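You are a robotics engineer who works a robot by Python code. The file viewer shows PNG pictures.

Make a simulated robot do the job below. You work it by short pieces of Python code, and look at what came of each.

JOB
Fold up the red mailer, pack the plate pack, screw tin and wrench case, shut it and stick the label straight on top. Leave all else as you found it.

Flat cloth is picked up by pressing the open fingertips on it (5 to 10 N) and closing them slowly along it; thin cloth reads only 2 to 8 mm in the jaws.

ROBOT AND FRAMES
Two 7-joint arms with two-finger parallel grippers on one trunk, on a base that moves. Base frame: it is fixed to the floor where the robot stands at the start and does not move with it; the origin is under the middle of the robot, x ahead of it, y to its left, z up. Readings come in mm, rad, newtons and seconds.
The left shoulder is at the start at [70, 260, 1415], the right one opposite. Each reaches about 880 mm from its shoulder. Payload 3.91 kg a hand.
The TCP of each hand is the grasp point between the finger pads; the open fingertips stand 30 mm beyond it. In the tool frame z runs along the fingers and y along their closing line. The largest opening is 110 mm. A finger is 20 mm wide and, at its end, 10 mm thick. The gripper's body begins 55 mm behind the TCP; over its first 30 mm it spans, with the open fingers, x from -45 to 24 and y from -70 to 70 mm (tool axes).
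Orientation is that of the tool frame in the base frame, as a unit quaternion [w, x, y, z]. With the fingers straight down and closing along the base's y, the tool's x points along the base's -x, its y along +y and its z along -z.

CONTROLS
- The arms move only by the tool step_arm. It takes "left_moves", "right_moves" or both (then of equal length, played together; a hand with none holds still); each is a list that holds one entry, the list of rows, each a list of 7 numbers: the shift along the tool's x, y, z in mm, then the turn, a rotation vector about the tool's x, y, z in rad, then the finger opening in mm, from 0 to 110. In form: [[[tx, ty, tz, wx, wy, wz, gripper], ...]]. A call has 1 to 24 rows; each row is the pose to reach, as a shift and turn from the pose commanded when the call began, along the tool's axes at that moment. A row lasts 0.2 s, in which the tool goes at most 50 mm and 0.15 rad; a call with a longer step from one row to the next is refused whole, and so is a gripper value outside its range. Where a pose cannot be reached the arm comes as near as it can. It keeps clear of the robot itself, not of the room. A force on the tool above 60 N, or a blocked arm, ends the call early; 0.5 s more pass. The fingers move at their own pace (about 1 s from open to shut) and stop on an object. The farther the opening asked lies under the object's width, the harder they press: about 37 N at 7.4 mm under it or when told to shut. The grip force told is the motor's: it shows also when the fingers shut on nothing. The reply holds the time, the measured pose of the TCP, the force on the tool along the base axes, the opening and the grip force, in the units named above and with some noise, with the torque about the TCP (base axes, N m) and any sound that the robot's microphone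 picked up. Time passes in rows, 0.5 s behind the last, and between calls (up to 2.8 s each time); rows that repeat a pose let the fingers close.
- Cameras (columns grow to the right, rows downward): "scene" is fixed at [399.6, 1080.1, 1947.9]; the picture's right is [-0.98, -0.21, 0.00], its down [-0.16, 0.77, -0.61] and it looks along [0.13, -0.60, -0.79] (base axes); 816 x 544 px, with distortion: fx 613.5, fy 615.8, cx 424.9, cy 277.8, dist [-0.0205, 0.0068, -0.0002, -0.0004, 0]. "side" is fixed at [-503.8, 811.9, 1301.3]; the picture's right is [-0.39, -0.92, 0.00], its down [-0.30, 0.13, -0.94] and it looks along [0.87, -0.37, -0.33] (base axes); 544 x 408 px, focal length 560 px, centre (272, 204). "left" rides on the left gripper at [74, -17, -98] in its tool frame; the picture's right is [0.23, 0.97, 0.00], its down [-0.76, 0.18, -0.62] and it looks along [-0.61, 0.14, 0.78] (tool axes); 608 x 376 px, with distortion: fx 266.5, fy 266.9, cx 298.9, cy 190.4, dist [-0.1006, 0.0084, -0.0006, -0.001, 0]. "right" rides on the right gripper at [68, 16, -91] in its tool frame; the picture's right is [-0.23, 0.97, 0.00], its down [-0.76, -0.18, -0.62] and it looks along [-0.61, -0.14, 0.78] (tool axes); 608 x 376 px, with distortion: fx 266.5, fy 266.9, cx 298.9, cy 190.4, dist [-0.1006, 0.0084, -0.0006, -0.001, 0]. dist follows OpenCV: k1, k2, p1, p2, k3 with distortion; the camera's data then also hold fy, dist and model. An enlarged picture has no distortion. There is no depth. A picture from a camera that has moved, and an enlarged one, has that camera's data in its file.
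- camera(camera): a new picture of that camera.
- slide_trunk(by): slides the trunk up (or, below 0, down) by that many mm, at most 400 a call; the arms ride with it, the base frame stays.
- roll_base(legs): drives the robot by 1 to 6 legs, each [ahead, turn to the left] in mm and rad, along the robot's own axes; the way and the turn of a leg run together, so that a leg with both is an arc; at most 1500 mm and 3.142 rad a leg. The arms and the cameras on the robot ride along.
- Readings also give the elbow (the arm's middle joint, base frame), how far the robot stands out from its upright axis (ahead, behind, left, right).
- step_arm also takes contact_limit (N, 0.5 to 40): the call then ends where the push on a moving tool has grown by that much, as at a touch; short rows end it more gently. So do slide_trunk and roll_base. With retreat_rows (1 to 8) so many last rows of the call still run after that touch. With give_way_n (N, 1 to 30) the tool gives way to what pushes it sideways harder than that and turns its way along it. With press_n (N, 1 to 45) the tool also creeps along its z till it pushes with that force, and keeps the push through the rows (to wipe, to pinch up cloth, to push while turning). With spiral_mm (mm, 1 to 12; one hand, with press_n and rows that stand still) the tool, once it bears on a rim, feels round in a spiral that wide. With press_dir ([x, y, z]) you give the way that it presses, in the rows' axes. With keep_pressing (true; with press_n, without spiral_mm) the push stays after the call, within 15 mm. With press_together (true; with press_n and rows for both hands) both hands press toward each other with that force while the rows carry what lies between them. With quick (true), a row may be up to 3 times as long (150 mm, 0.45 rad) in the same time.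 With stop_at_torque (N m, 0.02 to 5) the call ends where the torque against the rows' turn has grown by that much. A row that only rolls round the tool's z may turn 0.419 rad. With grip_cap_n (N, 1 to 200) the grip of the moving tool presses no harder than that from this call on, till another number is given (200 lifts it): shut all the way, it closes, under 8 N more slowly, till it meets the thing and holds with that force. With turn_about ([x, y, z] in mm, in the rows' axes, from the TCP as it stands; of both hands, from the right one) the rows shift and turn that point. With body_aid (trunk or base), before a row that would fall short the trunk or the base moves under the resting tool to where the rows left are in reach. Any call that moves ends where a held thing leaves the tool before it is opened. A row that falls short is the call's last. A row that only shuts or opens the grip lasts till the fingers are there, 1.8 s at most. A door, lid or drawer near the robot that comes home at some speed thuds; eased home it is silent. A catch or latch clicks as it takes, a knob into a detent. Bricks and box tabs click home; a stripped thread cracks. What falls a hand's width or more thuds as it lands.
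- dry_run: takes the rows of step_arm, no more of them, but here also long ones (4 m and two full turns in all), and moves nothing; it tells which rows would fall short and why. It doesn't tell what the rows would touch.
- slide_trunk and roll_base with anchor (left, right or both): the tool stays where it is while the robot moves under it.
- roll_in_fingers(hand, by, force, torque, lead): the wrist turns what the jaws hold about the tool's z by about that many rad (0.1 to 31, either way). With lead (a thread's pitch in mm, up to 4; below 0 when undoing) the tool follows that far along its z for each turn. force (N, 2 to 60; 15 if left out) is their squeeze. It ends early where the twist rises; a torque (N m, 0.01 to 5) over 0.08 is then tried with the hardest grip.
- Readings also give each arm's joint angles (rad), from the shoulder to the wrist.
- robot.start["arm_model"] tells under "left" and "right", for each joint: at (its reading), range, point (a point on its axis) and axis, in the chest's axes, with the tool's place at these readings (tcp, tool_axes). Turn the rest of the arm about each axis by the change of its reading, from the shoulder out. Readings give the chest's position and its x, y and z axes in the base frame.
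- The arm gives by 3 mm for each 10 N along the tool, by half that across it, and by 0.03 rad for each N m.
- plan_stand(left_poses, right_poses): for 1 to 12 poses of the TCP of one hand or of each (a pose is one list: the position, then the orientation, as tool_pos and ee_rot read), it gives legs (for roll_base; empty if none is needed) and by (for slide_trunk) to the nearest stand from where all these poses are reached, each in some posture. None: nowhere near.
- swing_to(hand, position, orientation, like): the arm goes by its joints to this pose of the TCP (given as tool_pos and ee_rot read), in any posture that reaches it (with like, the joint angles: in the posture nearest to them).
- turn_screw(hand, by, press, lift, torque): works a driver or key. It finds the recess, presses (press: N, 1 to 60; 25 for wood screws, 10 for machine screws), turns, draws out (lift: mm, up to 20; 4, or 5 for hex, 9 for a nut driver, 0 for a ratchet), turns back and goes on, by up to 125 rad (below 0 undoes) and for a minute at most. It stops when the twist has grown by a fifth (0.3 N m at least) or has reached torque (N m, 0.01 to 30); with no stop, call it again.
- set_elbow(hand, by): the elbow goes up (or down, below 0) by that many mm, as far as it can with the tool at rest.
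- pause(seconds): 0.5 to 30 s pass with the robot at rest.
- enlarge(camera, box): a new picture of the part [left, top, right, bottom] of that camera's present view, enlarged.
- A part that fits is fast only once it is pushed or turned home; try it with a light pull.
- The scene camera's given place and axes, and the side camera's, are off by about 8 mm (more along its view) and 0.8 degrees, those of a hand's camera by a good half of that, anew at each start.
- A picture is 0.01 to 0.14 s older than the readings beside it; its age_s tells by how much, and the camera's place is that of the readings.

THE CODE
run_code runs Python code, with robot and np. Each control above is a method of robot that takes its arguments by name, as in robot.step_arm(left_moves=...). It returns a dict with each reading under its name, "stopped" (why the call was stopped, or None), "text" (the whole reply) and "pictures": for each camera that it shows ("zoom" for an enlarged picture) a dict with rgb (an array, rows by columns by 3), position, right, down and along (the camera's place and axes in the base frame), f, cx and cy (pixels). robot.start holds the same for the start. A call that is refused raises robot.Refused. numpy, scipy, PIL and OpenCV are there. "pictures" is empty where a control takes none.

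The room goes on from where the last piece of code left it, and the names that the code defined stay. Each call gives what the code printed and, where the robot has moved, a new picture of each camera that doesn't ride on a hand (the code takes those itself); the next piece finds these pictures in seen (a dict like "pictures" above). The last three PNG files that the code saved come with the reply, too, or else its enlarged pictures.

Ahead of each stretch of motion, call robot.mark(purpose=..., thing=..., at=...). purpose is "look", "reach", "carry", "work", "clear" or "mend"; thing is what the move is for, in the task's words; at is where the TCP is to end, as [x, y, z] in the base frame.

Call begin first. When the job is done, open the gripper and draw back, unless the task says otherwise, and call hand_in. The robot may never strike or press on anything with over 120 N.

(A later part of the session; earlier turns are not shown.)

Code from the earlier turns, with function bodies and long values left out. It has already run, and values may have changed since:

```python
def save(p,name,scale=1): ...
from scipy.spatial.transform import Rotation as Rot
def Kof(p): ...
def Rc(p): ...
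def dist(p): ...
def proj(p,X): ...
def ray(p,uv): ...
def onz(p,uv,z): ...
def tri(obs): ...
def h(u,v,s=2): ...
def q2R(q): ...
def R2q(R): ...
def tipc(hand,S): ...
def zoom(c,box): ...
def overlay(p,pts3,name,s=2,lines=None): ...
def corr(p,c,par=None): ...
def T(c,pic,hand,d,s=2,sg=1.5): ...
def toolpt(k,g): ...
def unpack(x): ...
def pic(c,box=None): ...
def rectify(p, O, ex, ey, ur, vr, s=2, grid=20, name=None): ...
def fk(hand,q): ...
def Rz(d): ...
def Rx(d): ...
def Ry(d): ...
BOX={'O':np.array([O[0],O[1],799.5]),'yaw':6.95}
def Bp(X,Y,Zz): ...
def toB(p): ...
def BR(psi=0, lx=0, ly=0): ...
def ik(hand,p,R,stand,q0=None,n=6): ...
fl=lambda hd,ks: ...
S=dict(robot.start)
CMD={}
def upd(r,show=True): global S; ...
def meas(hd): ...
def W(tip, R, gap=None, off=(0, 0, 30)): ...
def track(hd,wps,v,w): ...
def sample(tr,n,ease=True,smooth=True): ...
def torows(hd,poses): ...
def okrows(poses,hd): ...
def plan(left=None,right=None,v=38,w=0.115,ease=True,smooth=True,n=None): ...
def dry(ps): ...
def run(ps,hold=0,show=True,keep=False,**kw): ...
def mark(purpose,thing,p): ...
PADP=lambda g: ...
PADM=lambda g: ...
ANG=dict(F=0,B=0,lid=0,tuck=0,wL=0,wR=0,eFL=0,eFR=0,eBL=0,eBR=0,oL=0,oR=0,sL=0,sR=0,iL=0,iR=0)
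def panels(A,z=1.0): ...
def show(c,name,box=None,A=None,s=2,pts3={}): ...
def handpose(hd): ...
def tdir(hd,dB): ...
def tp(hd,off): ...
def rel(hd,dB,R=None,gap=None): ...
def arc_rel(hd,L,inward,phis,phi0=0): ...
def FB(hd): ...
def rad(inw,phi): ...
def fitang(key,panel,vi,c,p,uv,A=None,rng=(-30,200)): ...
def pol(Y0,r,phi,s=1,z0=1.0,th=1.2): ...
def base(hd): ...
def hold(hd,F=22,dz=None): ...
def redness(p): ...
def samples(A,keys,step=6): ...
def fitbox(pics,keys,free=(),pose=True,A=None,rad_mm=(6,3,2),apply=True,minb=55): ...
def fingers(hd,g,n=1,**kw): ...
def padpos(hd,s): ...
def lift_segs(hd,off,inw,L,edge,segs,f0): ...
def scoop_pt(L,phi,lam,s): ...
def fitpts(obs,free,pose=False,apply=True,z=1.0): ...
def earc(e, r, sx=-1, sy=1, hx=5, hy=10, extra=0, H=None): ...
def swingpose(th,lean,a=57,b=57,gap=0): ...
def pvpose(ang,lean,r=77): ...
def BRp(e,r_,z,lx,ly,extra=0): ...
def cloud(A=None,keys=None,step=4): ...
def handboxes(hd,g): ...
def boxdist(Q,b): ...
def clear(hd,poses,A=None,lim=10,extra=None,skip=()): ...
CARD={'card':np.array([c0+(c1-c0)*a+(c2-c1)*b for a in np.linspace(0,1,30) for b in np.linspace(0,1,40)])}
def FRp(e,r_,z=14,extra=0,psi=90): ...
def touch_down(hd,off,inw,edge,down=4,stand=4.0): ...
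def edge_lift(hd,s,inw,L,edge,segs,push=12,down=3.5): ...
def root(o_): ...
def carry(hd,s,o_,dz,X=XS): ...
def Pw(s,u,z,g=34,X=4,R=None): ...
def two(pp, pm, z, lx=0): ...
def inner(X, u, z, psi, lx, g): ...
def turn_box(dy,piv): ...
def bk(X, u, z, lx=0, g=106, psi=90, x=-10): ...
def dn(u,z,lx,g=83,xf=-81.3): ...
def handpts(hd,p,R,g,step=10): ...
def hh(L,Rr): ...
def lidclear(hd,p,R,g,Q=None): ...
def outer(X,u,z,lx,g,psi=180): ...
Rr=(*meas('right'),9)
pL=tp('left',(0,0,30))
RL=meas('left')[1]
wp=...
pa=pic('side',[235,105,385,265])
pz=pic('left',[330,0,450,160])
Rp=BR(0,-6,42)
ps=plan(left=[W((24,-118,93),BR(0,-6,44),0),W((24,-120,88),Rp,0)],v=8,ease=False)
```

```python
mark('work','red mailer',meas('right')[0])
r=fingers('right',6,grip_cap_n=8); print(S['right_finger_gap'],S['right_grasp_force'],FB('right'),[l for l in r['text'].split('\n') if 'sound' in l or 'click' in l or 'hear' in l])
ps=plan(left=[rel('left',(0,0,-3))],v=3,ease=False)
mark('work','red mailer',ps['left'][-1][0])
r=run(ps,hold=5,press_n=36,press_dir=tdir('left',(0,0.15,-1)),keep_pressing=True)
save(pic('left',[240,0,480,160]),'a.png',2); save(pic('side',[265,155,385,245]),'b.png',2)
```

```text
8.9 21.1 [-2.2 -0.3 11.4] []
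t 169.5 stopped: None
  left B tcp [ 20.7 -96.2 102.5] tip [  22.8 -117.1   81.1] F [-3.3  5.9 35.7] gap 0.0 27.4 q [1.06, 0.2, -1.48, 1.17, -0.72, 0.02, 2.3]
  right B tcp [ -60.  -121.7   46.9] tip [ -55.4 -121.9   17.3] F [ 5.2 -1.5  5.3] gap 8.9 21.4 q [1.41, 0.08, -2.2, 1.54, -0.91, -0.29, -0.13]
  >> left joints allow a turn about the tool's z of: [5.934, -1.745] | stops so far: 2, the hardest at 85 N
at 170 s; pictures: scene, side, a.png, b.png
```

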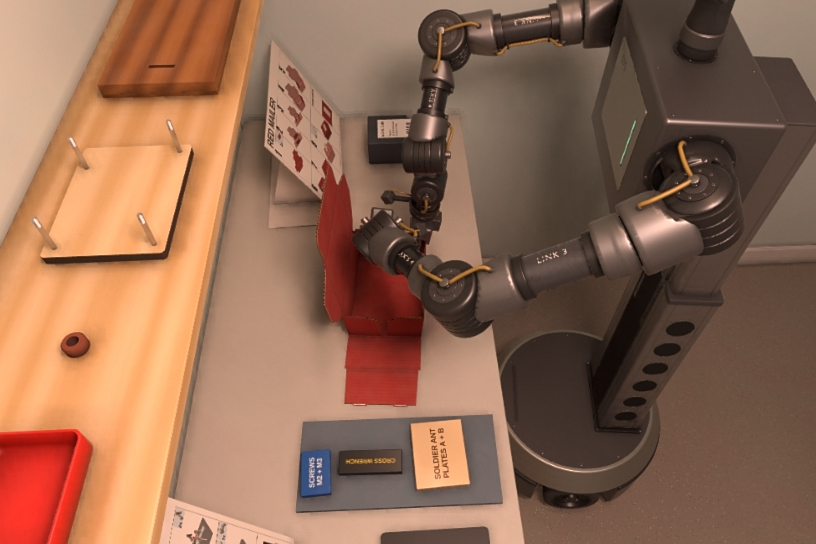

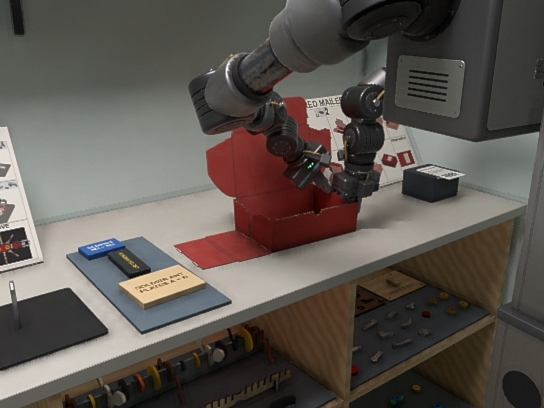

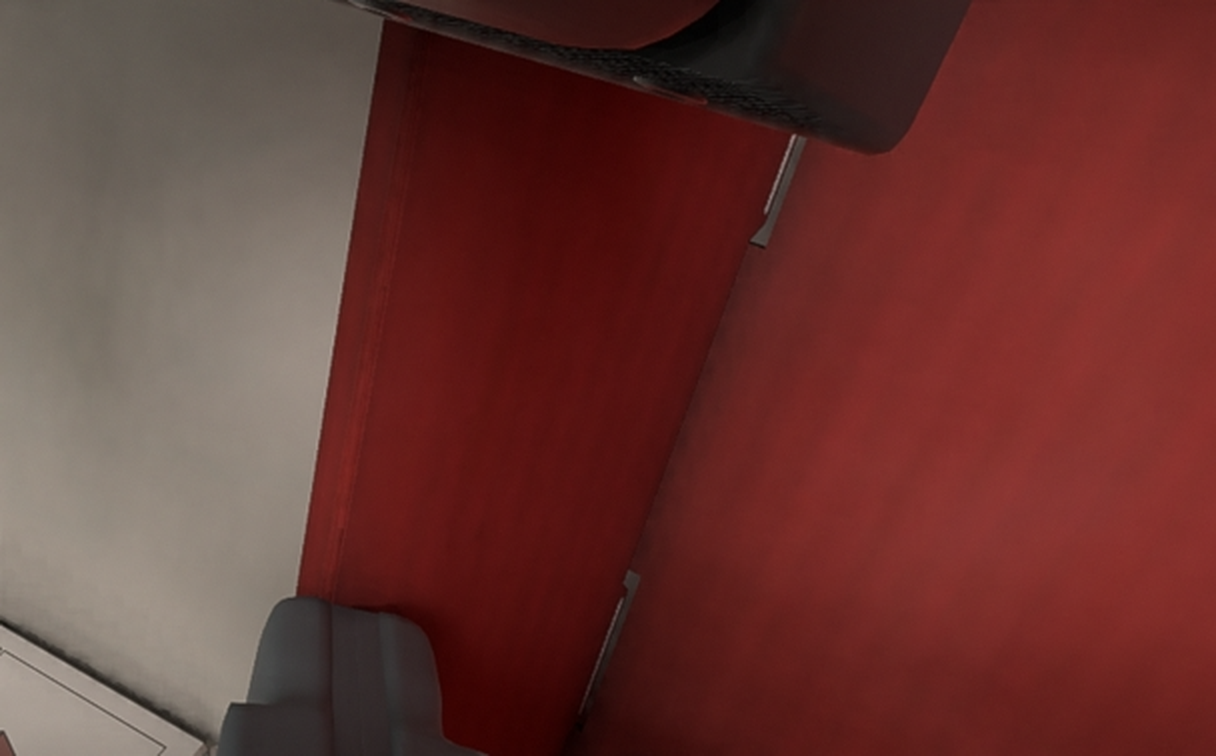

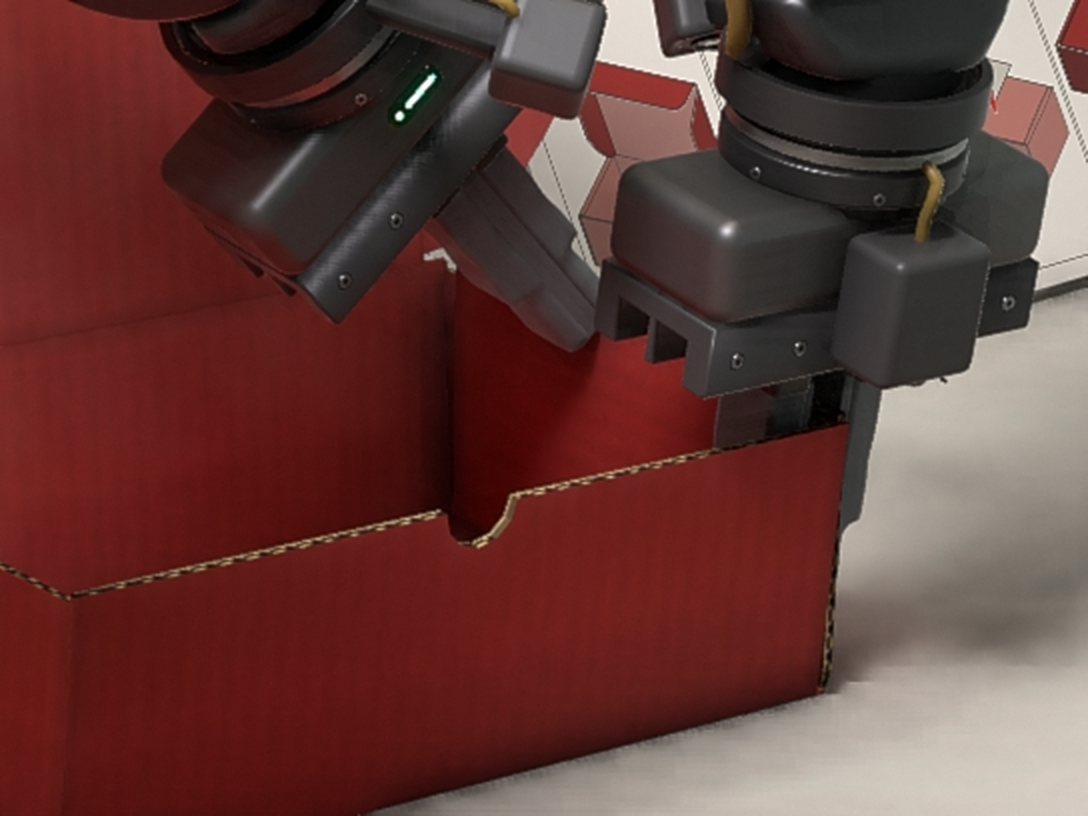

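```python
P_=[pic('side',[165,85,425,285]),pic('scene',[290,150,485,420]),pic('left'),pic('right'),pic('side',[265,155,385,245])]
ANG['B']=83
fitbox(P_,['oL','iL','lid','wR','wL','tuck','oR','bot'],free=('B',),rad_mm=(12,8,5,3,2),apply=True)
print(BOX)
overlay(P_[0],{},'a.png',2,lines=list(panels(ANG).values()))
u,v=proj(P_[2],Bp(42,-117,2))[0]
pt=pic('left',[int(u-30),int(v-30),int(u+30),int(v+25)]); save(pt,'b.png',1.5)
overlay(P_[1],{},'c.png',1,lines=list(panels(ANG).values()))
```

```text
fit dX 0.6 dY -0.9 dyaw 0.01 {'B': np.float64(83.2)} n [168, 147, 13, 0, 33] mad 0.60
{'O': array([632.1, 264.8, 800.4]), 'yaw': np.float64(9.66611447987417)}
at 170 s; pictures: a.png, b.png, c.png
```

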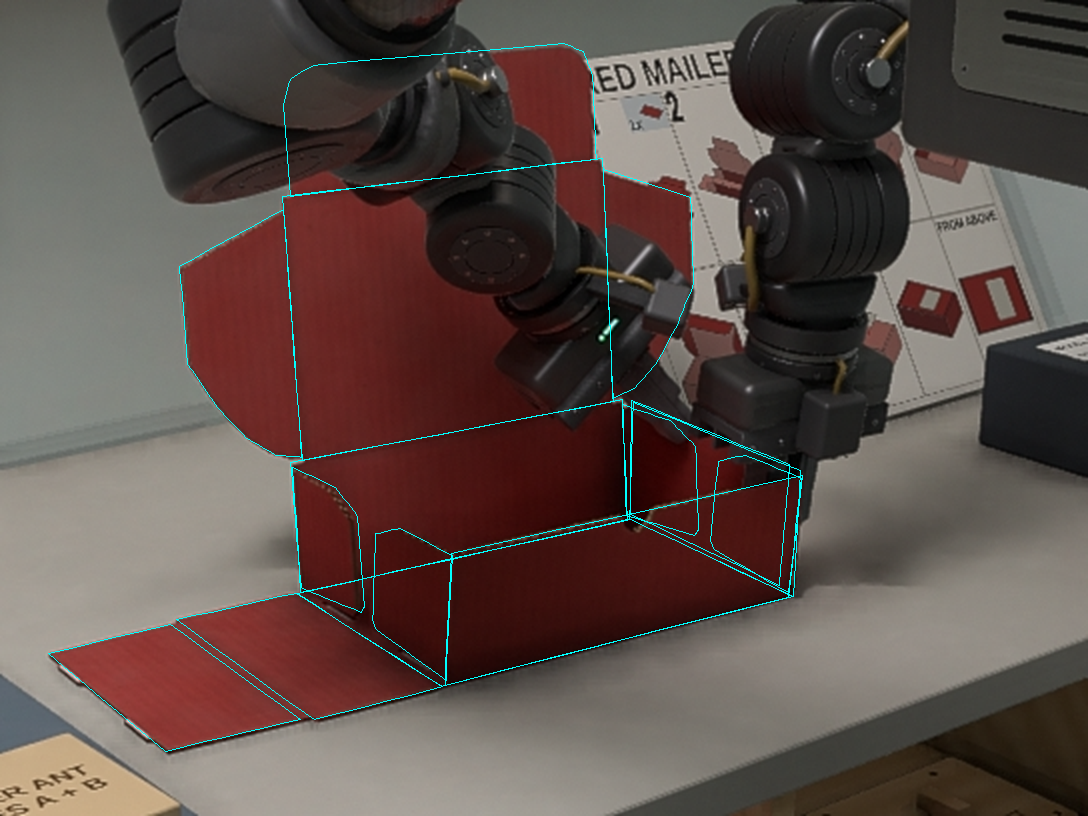

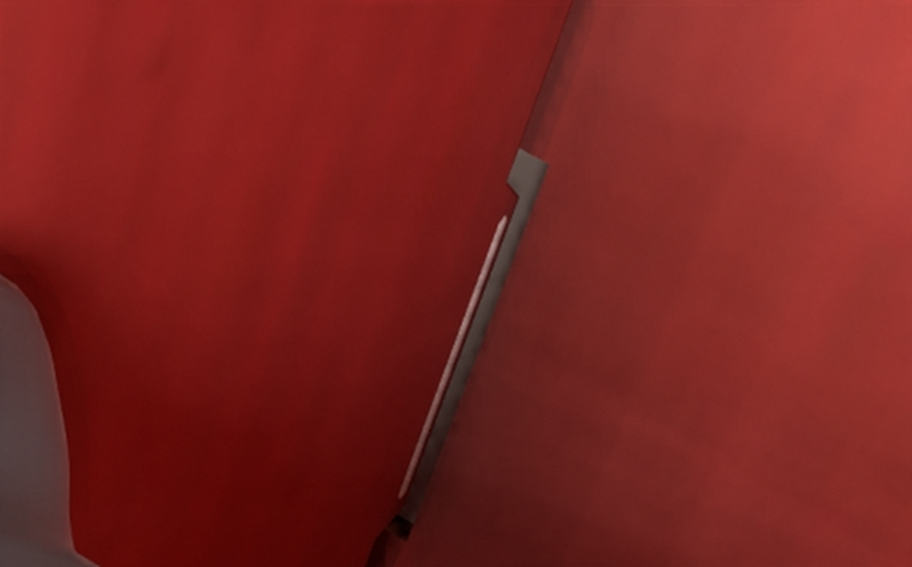

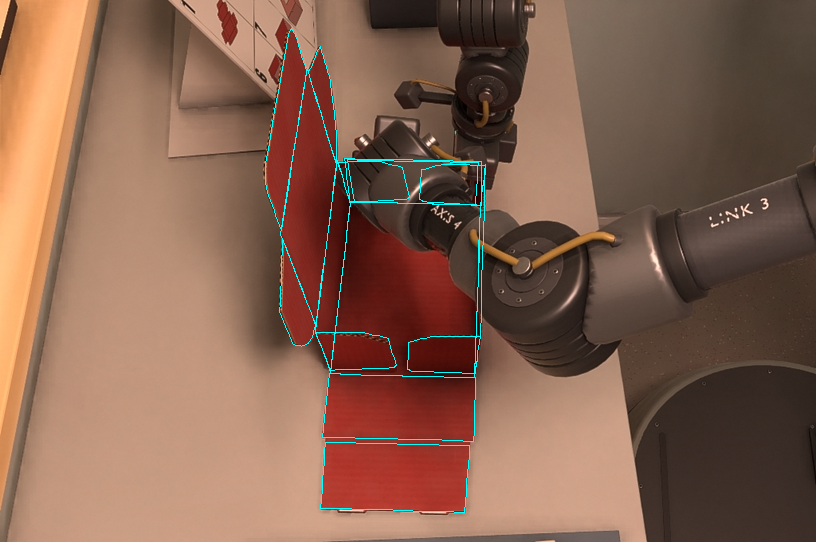

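```python
LOG=[]
_upd0=upd
def upd(r,show=True):
    LOG.append(r.get('text',''))
    known=('t:','left_','right_','trunk travel','robot x','stands out','chest ','left joints allow','right joints allow','stops so far')
    ex=[l for l in r.get('text','').split('\n') if l and not l.startswith(known)]
    if ex and not show: print('  >>',' | '.join(ex))
    return _upd0(r,show)
CMD.pop('right',None)
ps=plan(right=[rel('right',(0,0,-3))],v=3,ease=False)
mark('work','red mailer',ps['right'][-1][0])
r=run(ps,hold=4,press_n=38,press_dir=tdir('right',(0,0,-1)),grip_cap_n=200)
pl=pic('left'); u,v=proj(pl,Bp(42,-117,2))[0]
pt=pic('left',[int(u-30),int(v-30),int(u+30),int(v+25)]); save(pt,'b.png',1.5)
save(pic('left',[240,0,480,160]),'a.png',2)
```

```text
t 171.1 stopped: None
  left B tcp [ 19.  -94.   99.9] tip [  21.3 -114.9   78.5] F [-1.7  6.5 35.4] gap 0.0 27.3 q [1.06, 0.2, -1.48, 1.16, -0.71, 0.02, 2.29]
  right B tcp [ -61.3 -121.3   35.2] tip [ -56.8 -121.6    5.5] F [ 1.5 -3.8 20.9] gap 9.4 17.9 q [1.39, 0.07, -2.21, 1.51, -0.89, -0.29, -0.15]
  >> right joints allow a turn about the tool's z of: [3.491, -2.967] | heard: click, click | stops so far: 2, the hardest at 85 N
at 172 s; pictures: scene, side, b.png, a.png
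```

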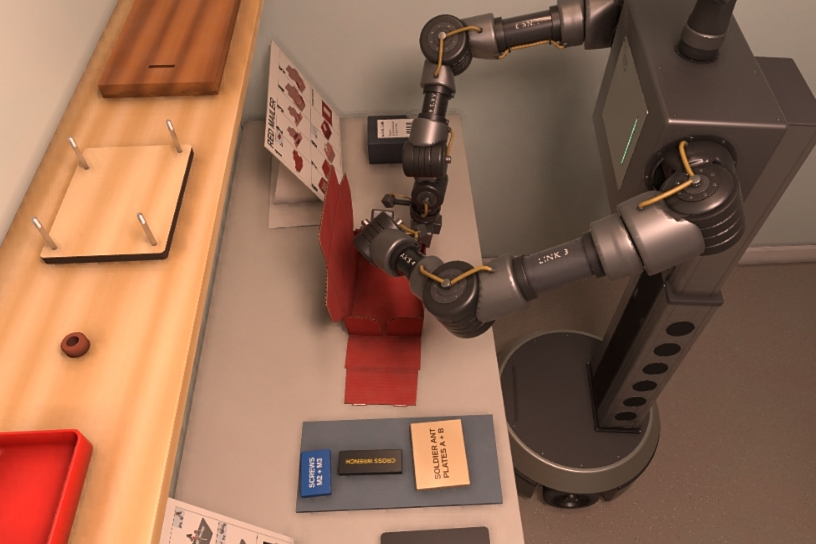

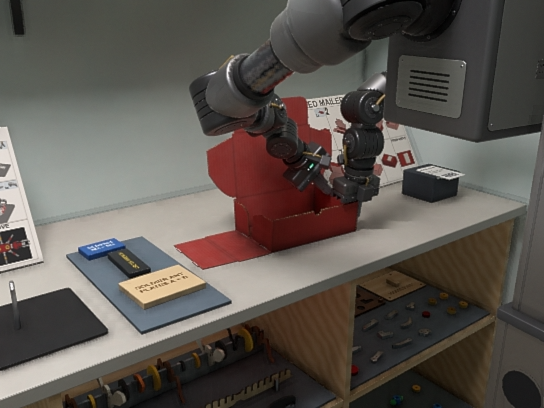

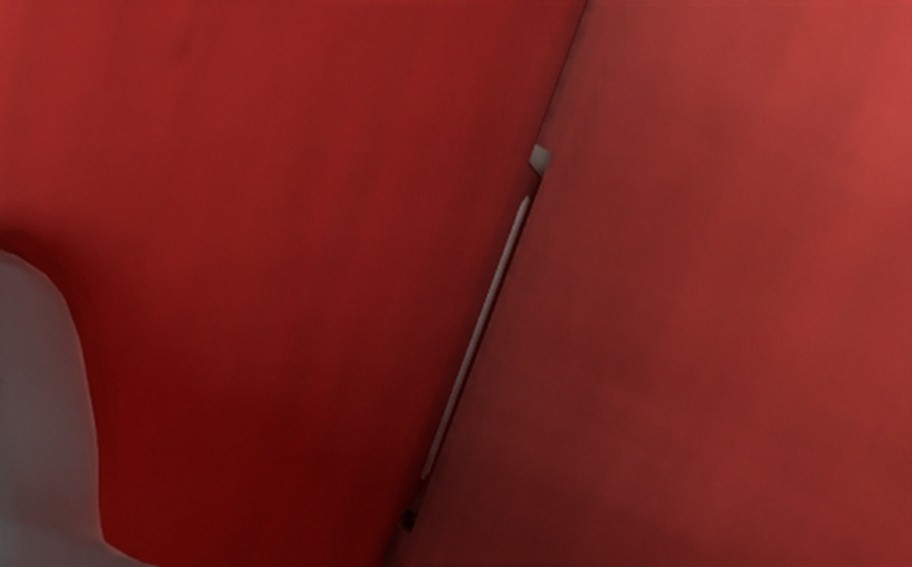

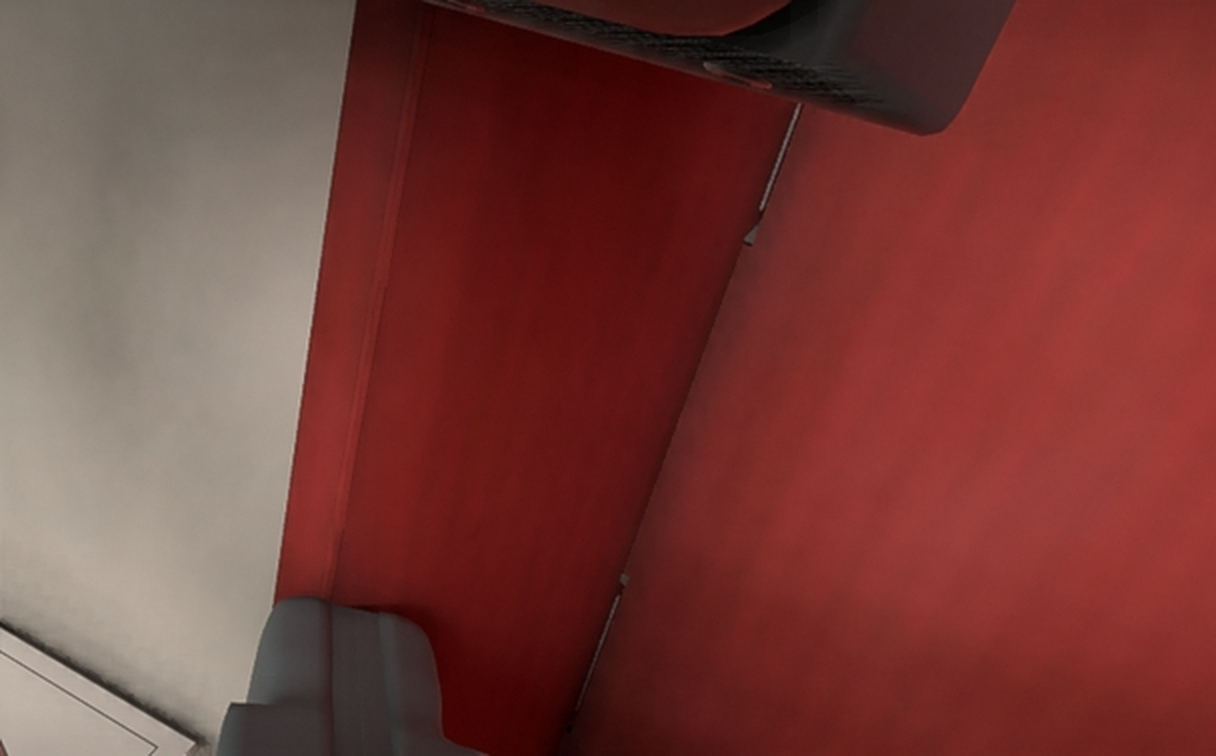

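```python
CMD.clear()
ANG.update(oR=89.5,sR=88,iR=92,B=84,F=86)
pR0,RR0=meas('right'); pR0=pR0.copy()
def tilt(p,R,deg,piv=(0,-124,0),dz=0):
    Q=Rz(BOX['yaw'])@Rx(deg)@Rz(BOX['yaw']).T; c=Bp(*piv)
    return (c+Q@(p-c)+np.array([0,0,dz]),Q@R,0)
print('check tilt dir',toB(tilt(Bp(0,283,0),np.eye(3),6)[0]))
def Lb(Y,z,ly,g=0,X=8,lx=0): return W((X,Y,z),BR(0,lx,ly),g,(0,-g/2-10,30))
wl=[W((22,-108,100),BR(0,-6,42),0),Lb(-20,135,42,X=18,lx=-4),Lb(200,135,40,X=10),Lb(300,100,40),Lb(312,70,40)]
psl=plan(left=wl,v=42)['left']; n=len(psl); print(n)
tl=np.interp(np.arange(1,n+1),[0,2,n-2,n],[0,0,6.5,6.5]); 
psr=[tilt(pR0,RR0,a,dz=0.5*a/6.5) for a in tl]
print(tl.round(1))
ps={'left':psl,'right':psr}; dry(ps); print(okrows(psl,'left'),okrows(psr,'right'))
clear('left',psl,A=ANG,lim=12,extra=CARD)
print([round(hh(a,(b[0],b[1],9))[0]) for a,b in zip(psl,psr)][:4])
Cq=cloud(ANG); allp=np.concatenate([Cq[k] for k in('wR','lid','tuck')]); Q=Rz(BOX['yaw'])@Rx(6.5)@Rz(BOX['yaw']).T; c=Bp(0,-124,0); tp_=(allp-c)@Q.T+c
from scipy.spatial import cKDTree
for k,v in CARD.items(): print(k,cKDTree(v).query(tp_)[0].min().round(),cKDTree(v).query(allp)[0].min().round())
```

```text
check tilt dir [  0.  280.8  42.5]
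13
[0.  0.  0.7 1.4 2.2 2.9 3.6 4.3 5.1 5.8 6.5 6.5 6.5]
dry(13 rows): every row is in reach
True True
left near: nothing
[9, 17, 53, 76]
card 86.0 93.0
at 172 s; pictures: scene, side
```

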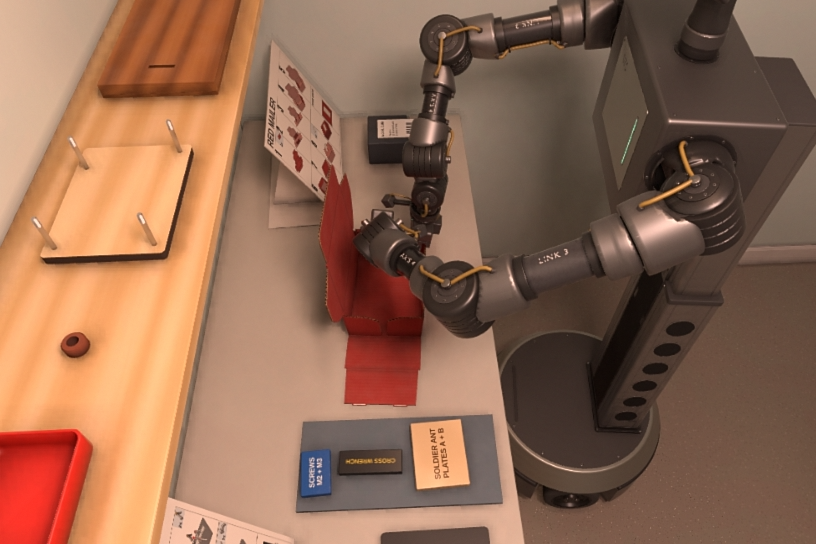

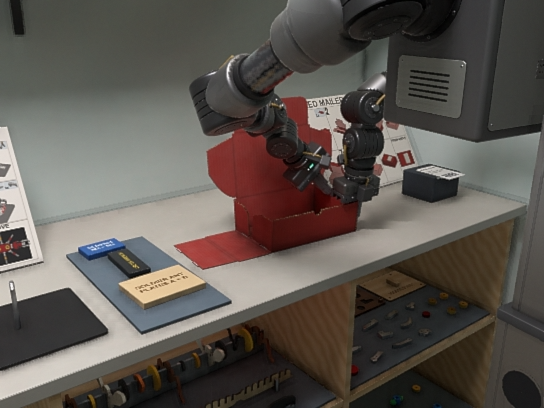

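```python
mark('reach','red mailer',psl[-1][0])
r=run(ps,grip_cap_n=200)
print(np.degrees(Rot.from_matrix(meas('right')[1]@RR0.T).as_rotvec()), np.degrees(Rot.from_matrix(BR(0,0,40).T@meas('left')[1]).as_rotvec()))
P_=[pic('side',[135,135,385,305]),pic('scene',[290,230,485,430]),pic('left')]
def tiltpan(deg,A=None):
    Q=Rz(BOX['yaw'])@Rx(deg)@Rz(BOX['yaw']).T; c=Bp(0,-124,0)
    return {k:(v-c)@Q.T+c for k,v in panels(A or ANG).items()}
for p,n_ in zip(P_,'abc'): overlay(p,{},n_+'.png',2 if n_!='b' else 1,lines=list(tiltpan(6).values()))
```

```text
t 174.8 stopped: None
  left B tcp [  6.2 345.2  89.4] tip [  6.1 326.8  65.7] F [-0.2  0.4  0.1] gap 0.0 27.0 q [1.14, 0.83, -1.59, 1.0, -1.01, 0.58, 1.79]
  right B tcp [ -61.6 -125.6   35. ] tip [ -57.1 -123.     5.5] F [-0.2 -1.5  9.6] gap 8.6 36.9 q [1.38, 0.16, -2.2, 1.56, -0.8, -0.31, -0.2]
  >> left joints allow a turn about the tool's z of: [5.411, -1.571] | right joints allow a turn about the tool's z of: [3.665, -2.967] | stops so far: 2, the hardest at 85 N
[ 5.5  1.  -0.4] [-2.2  0.2 -0.2]
at 175 s; pictures: scene, side, a.png, b.png, c.png
```

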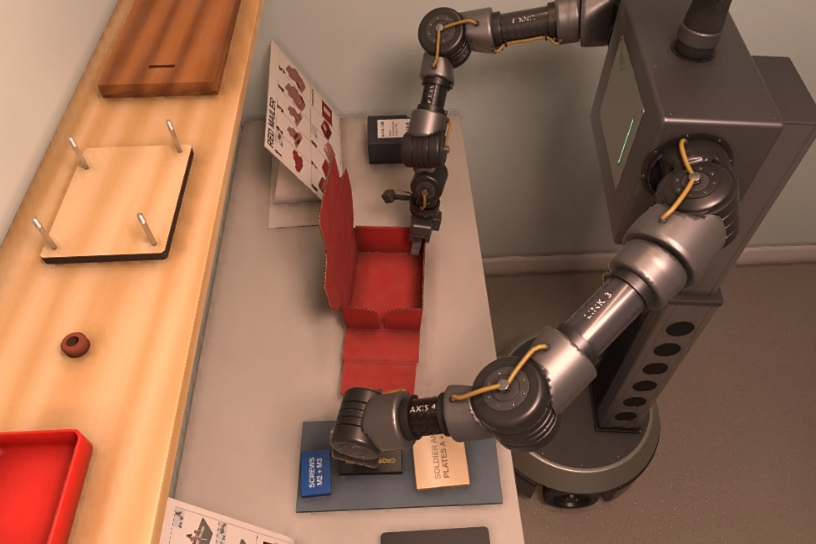

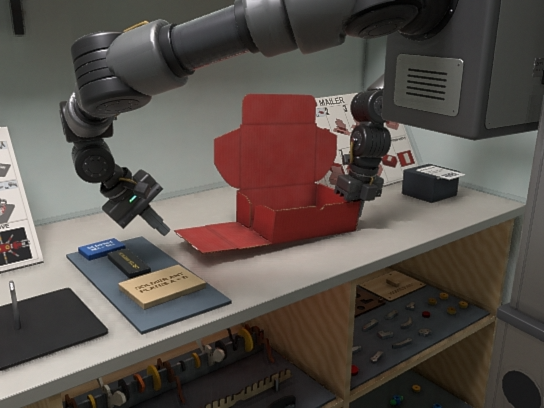

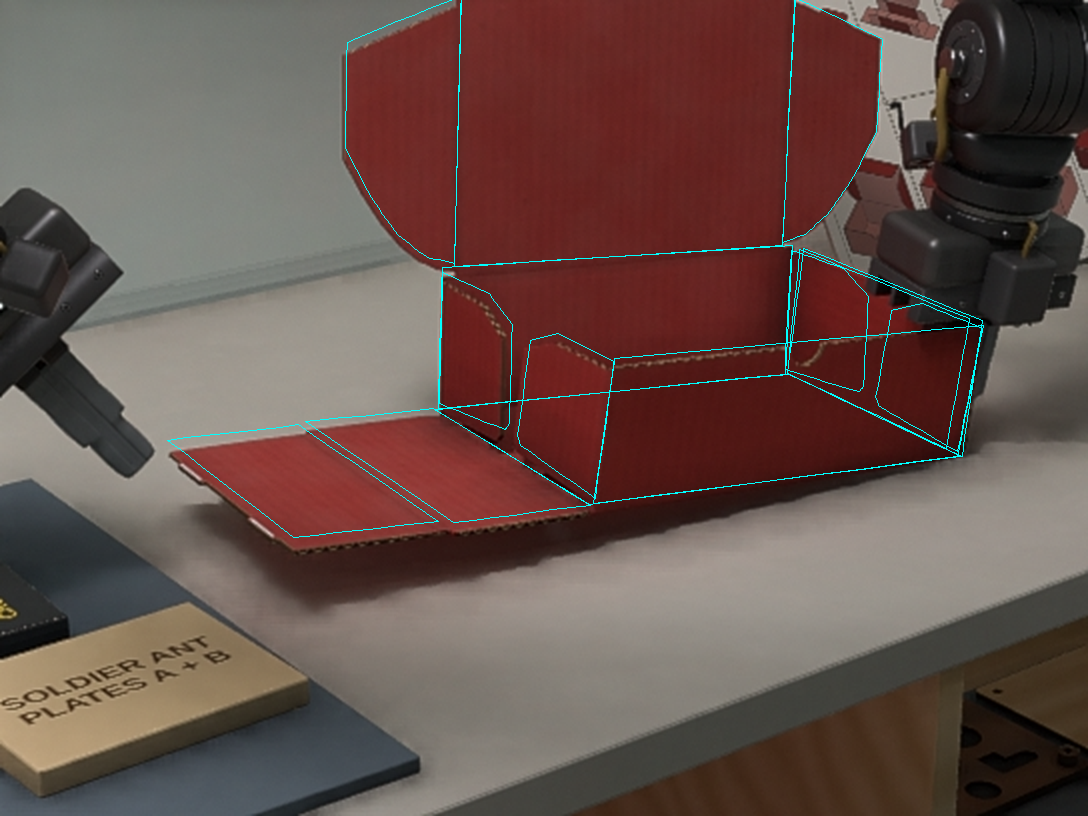

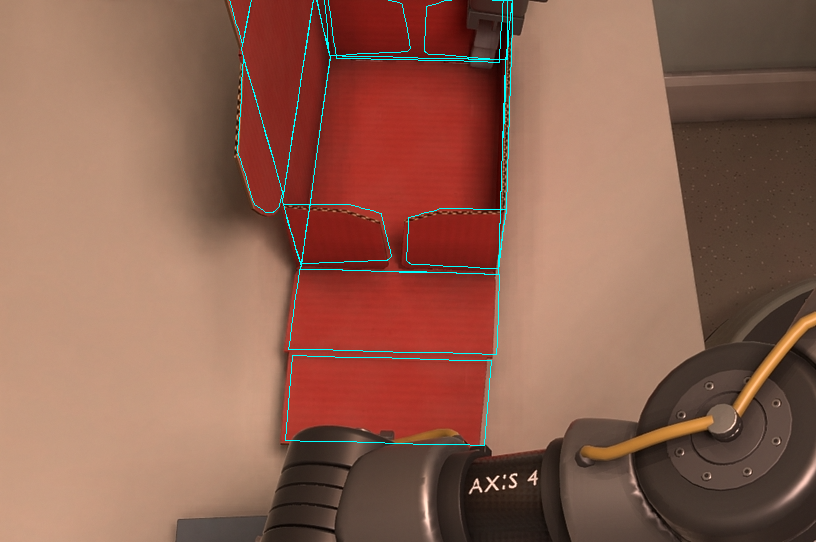

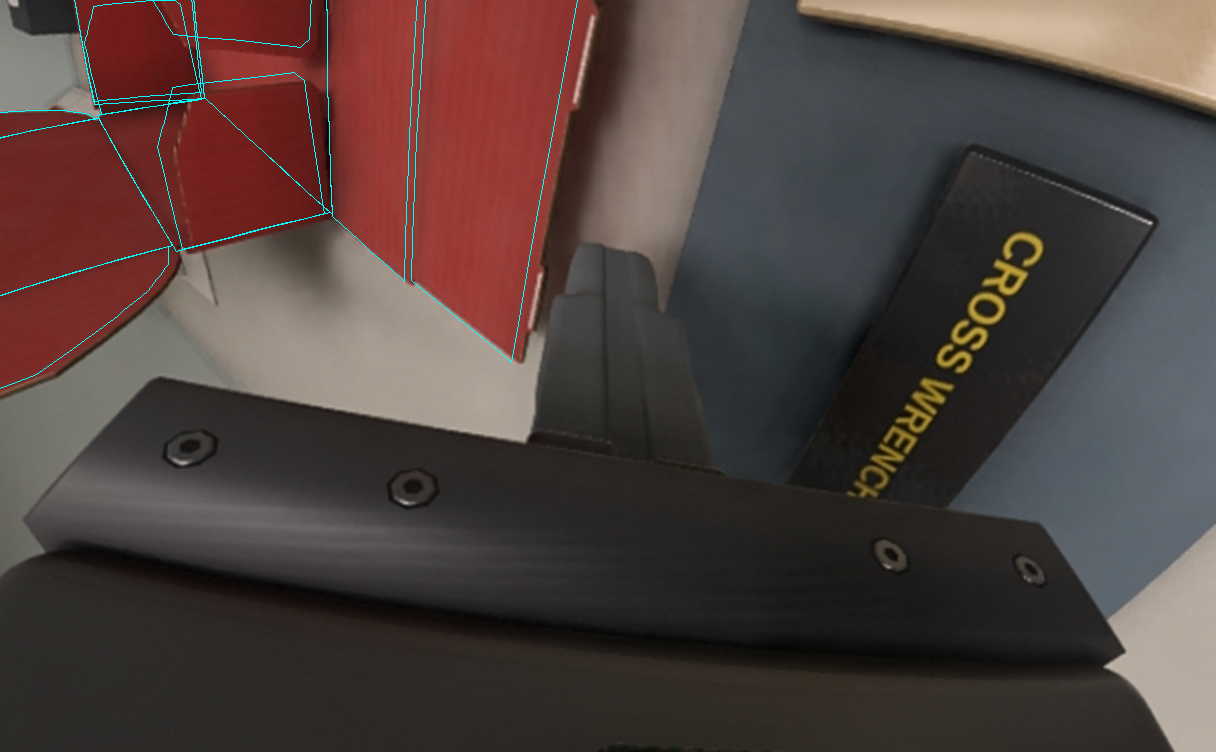

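```python
try:
    print(toB(tri([(P_[0],h(170,455)),(P_[2],h(521,361))])))
except Exception as e: print(e)
```

```text
setting an array element with a sequence. The requested array has an inhomogeneous shape after 1 dimensions. The detected shape was (2,) + inhomogeneous part.
at 175 s; pictures: none, as the robot has not moved
```

```python
X_,e_=tri([(P_[0],h(170,455)),(P_[2],h(521,361))]); print('back corner',toB(X_),e_)
X_,e_=tri([(P_[0],h(297,550)),(P_[1],(488,446))]); print('front corner',toB(X_),e_)
X_,e_=tri([(P_[0],h(170,455)),(P_[1],(281,442))]); print('back corner',toB(X_),e_)
def Lflap(C,a,ly,s=18,cl=0,g=0):
    a_,l_=np.radians(a),np.radians(ly); E=np.array(C)+160.3*np.array([np.cos(a_),np.sin(a_)])+np.array([np.sin(a_),-np.cos(a_)])
    T=E-s*np.array([np.sin(l_),np.cos(l_)])+cl*np.array([np.cos(l_),-np.sin(l_)])
    return Lb(T[0],T[1],ly,g)
def Ctilt(t): return (-124+247*np.cos(np.radians(t)),1+247*np.sin(np.radians(t)))
w_in=[Lflap(Ctilt(5.2),4.9,36,-8,7),Lflap(Ctilt(5.2),4.9,34,16,4),Lflap(Ctilt(5.2),6,34,18,0)]
for w_ in w_in: print(toB(w_[0]+w_[1]@np.array([0,-10,30])),toB(w_[0]+w_[1]@np.array([0,10,30])),toB(w_[0]+w_[1]@np.array([0,56,-55])))
```

```text
back corner [ 79.9 277.   32.5] [np.float64(0.31079257761406764), np.float64(0.31079257761419926)]
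front corner [-75.4 279.7  38.4] [np.float64(0.9776907039335399), np.float64(0.9776907039333677)]
back corner [ 77.5 277.8  33.5] [np.float64(0.5031022626763871), np.float64(0.5031022626764887)]
[  8.  292.1  38.4] [  8.  308.3  26.7] [  8.  395.5  68.4]
[  8.  276.2  20.6] [  8.  292.7   9.4] [  8.  378.4  54.1]
[  8.  271.4  24.2] [  8. 288.  13.] [  8.  373.7  57.8]
at 175 s; pictures: none, as the robot has not moved
```

```python
BOX['O']=Bp(1.5,-3,0)
w_in=[Lflap(Ctilt(5.0),4.8,36,-8,7,0),Lflap(Ctilt(5.0),4.8,34,16,4),Lflap(Ctilt(5.0),6,34,20,0)]
ps=plan(left=w_in,v=16); print(len(ps['left']))
mark('reach','red mailer',ps['left'][-1][0])
r=run(ps,keep=True,show=False); print(tp('left',(0,-10,30)),FB('left'))
save(pic('side',[135,195,255,285]),'a.png',1.5)
# box back down, flap up to 35 deg
seq=[(4.2,7.5,34),(3.0,10,34),(1.8,13,34),(0.6,16.5,33),(0,20.5,32),(0,25,31),(0,30,29),(0,35.5,27)]
tr=[5.4,4.0,2.4,0.8,-0.6,-1.6,-2.0,-2.0]
psl=[Lflap(Ctilt(t),a,ly,20) for t,a,ly in seq]
# right: same start pose as before the tilt, tipped about the box's right foot
psr=[tilt(pR0,RR0,a,piv=(0,-121,0),dz=-0.0) for a in tr]
CMD.pop('right',None)
print(okrows(psl,'left'),okrows(psr,'right'))
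mark('work','red mailer',psl[-1][0])
r=run({'left':psl,'right':psr},keep=True)
P_=[pic('side',[135,135,385,305]),pic('scene',[290,230,485,430]),pic('left')]
ANG.update(oL=35)
overlay(P_[0],{},'b.png',2,lines=list(panels(ANG).values())); overlay(P_[2],{},'c.png',2,lines=list(panels(ANG).values()))
```

```text
5
[  7.8 273.1  23.2] [1.9 6.  0. ]
True True
t 178.2 stopped: None
  left B tcp [  8.1 264.2  98.6] tip [  8.1 250.6  71.9] F [-0.   3.4  1.1] gap 0.0 26.7 q [1.17, 0.78, -1.53, 1.31, -1.03, 0.2, 2.08]
  right B tcp [ -63.5 -119.9   35.4] tip [ -59.1 -120.4    5.7] F [-0.4 -4.   1.4] gap 8.6 37.3 q [1.39, 0.08, -2.2, 1.52, -0.92, -0.3, -0.13]
  >> left joints allow a turn about the tool's z of: [5.585, -1.047] | right joints allow a turn about the tool's z of: [3.491, -2.967] | stops so far: 2, the hardest at 85 N
at 178 s; pictures: scene, side, a.png, b.png, c.png
```

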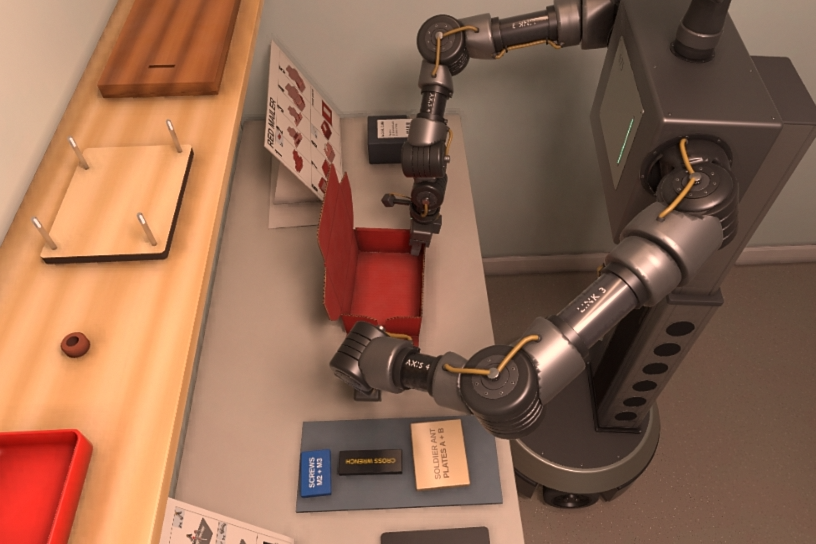

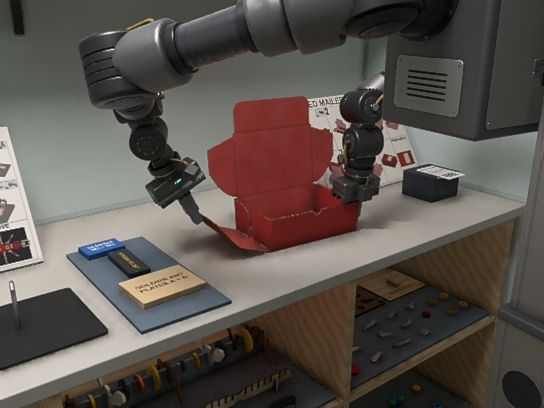

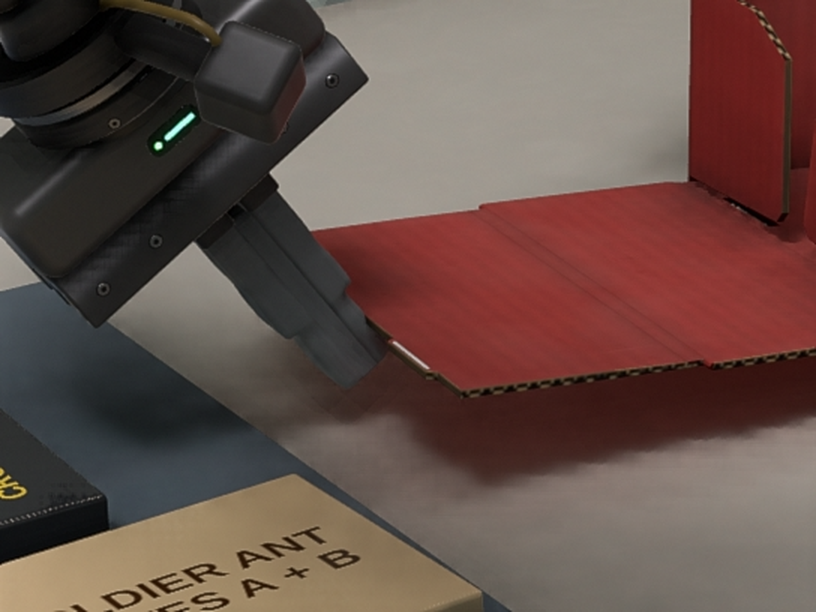

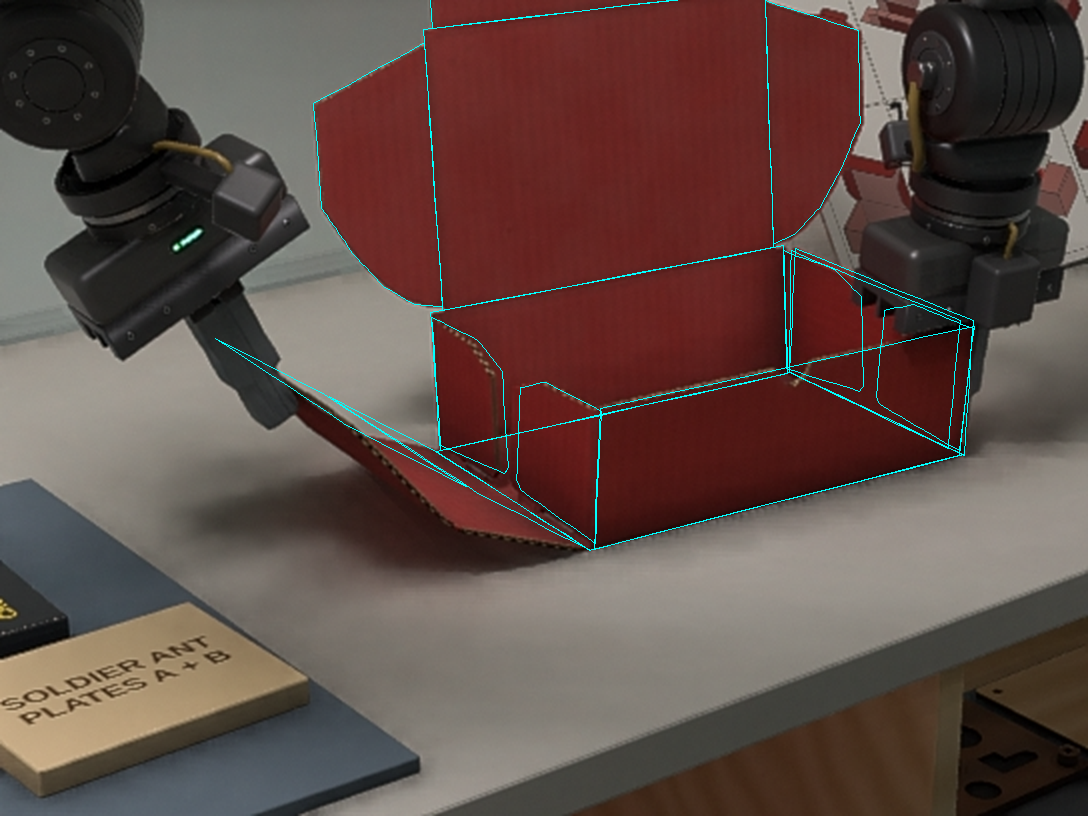

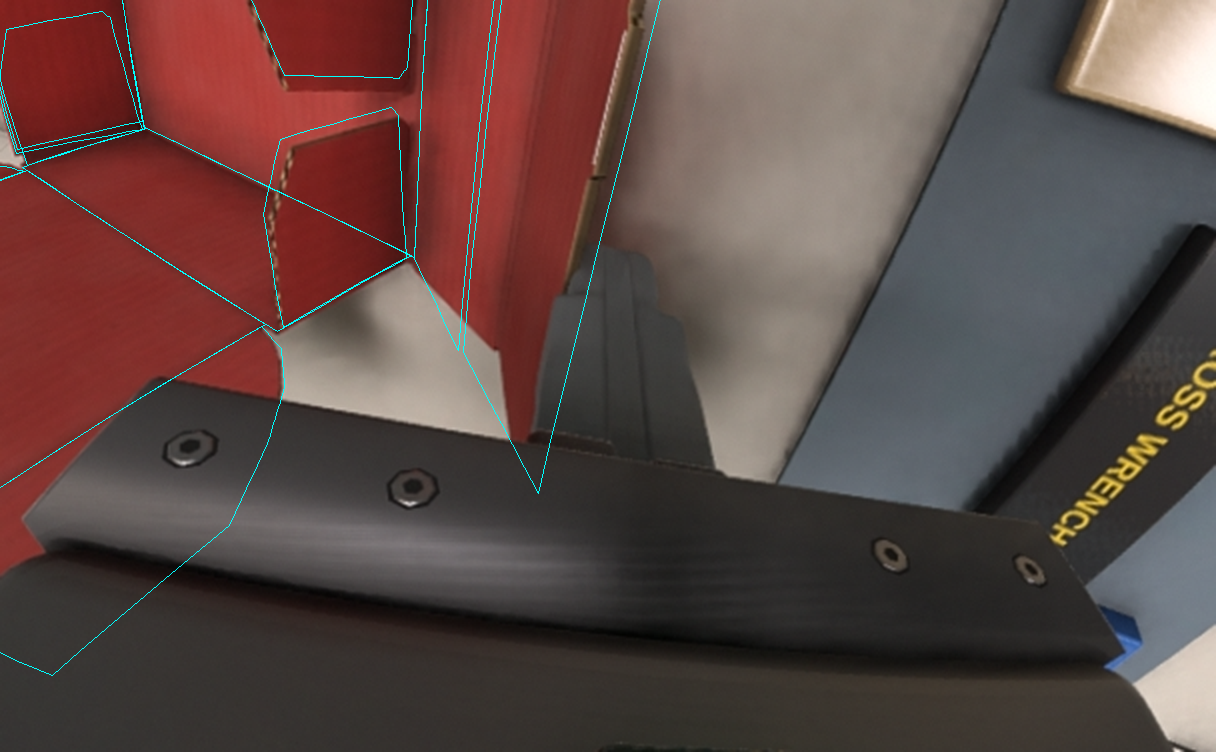

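```python
ANG.update(oL=19,sL=14,iL=14)
fitbox(P_,['lid','wR','wL','tuck','bot','F'],free=('B','F'),rad_mm=(5,3,2),apply=True)
fitbox(P_,['oL','iL'],free=('oL','iL'),pose=False,rad_mm=(8,5,3,2),apply=True)
print(BOX); Pn=panels(ANG); print('edge',toB(Pn['iL'][1:3].mean(0)),'tip',tp('left',(0,-10,30)),'R',tp('right',(0,0,30)))
overlay(P_[0],{},'b.png',2,lines=list(panels(ANG).values())); overlay(pic('left',[220,60,380,190]),{},'c.png',2,lines=list(panels(ANG).values()))
```

```text
fit dX -0.1 dY 0.1 dyaw -0.52 {'B': np.float64(84.2), 'F': np.float64(88.6)} n [151, 134, 11] mad 0.26
fit dX 0.0 dY 0.0 dyaw 0.00 {'oL': np.float64(20.4), 'iL': np.float64(33.9)} n [32, 6, 16] mad 0.75
{'O': array([633.9, 262.2, 800.4]), 'yaw': np.float64(9.141954242721207)}
edge [ -0.  229.6 102.1] tip [  5.9 241.6  76.4] R [ -57.9 -121.1    5.7]
at 178 s; pictures: b.png, c.png
```

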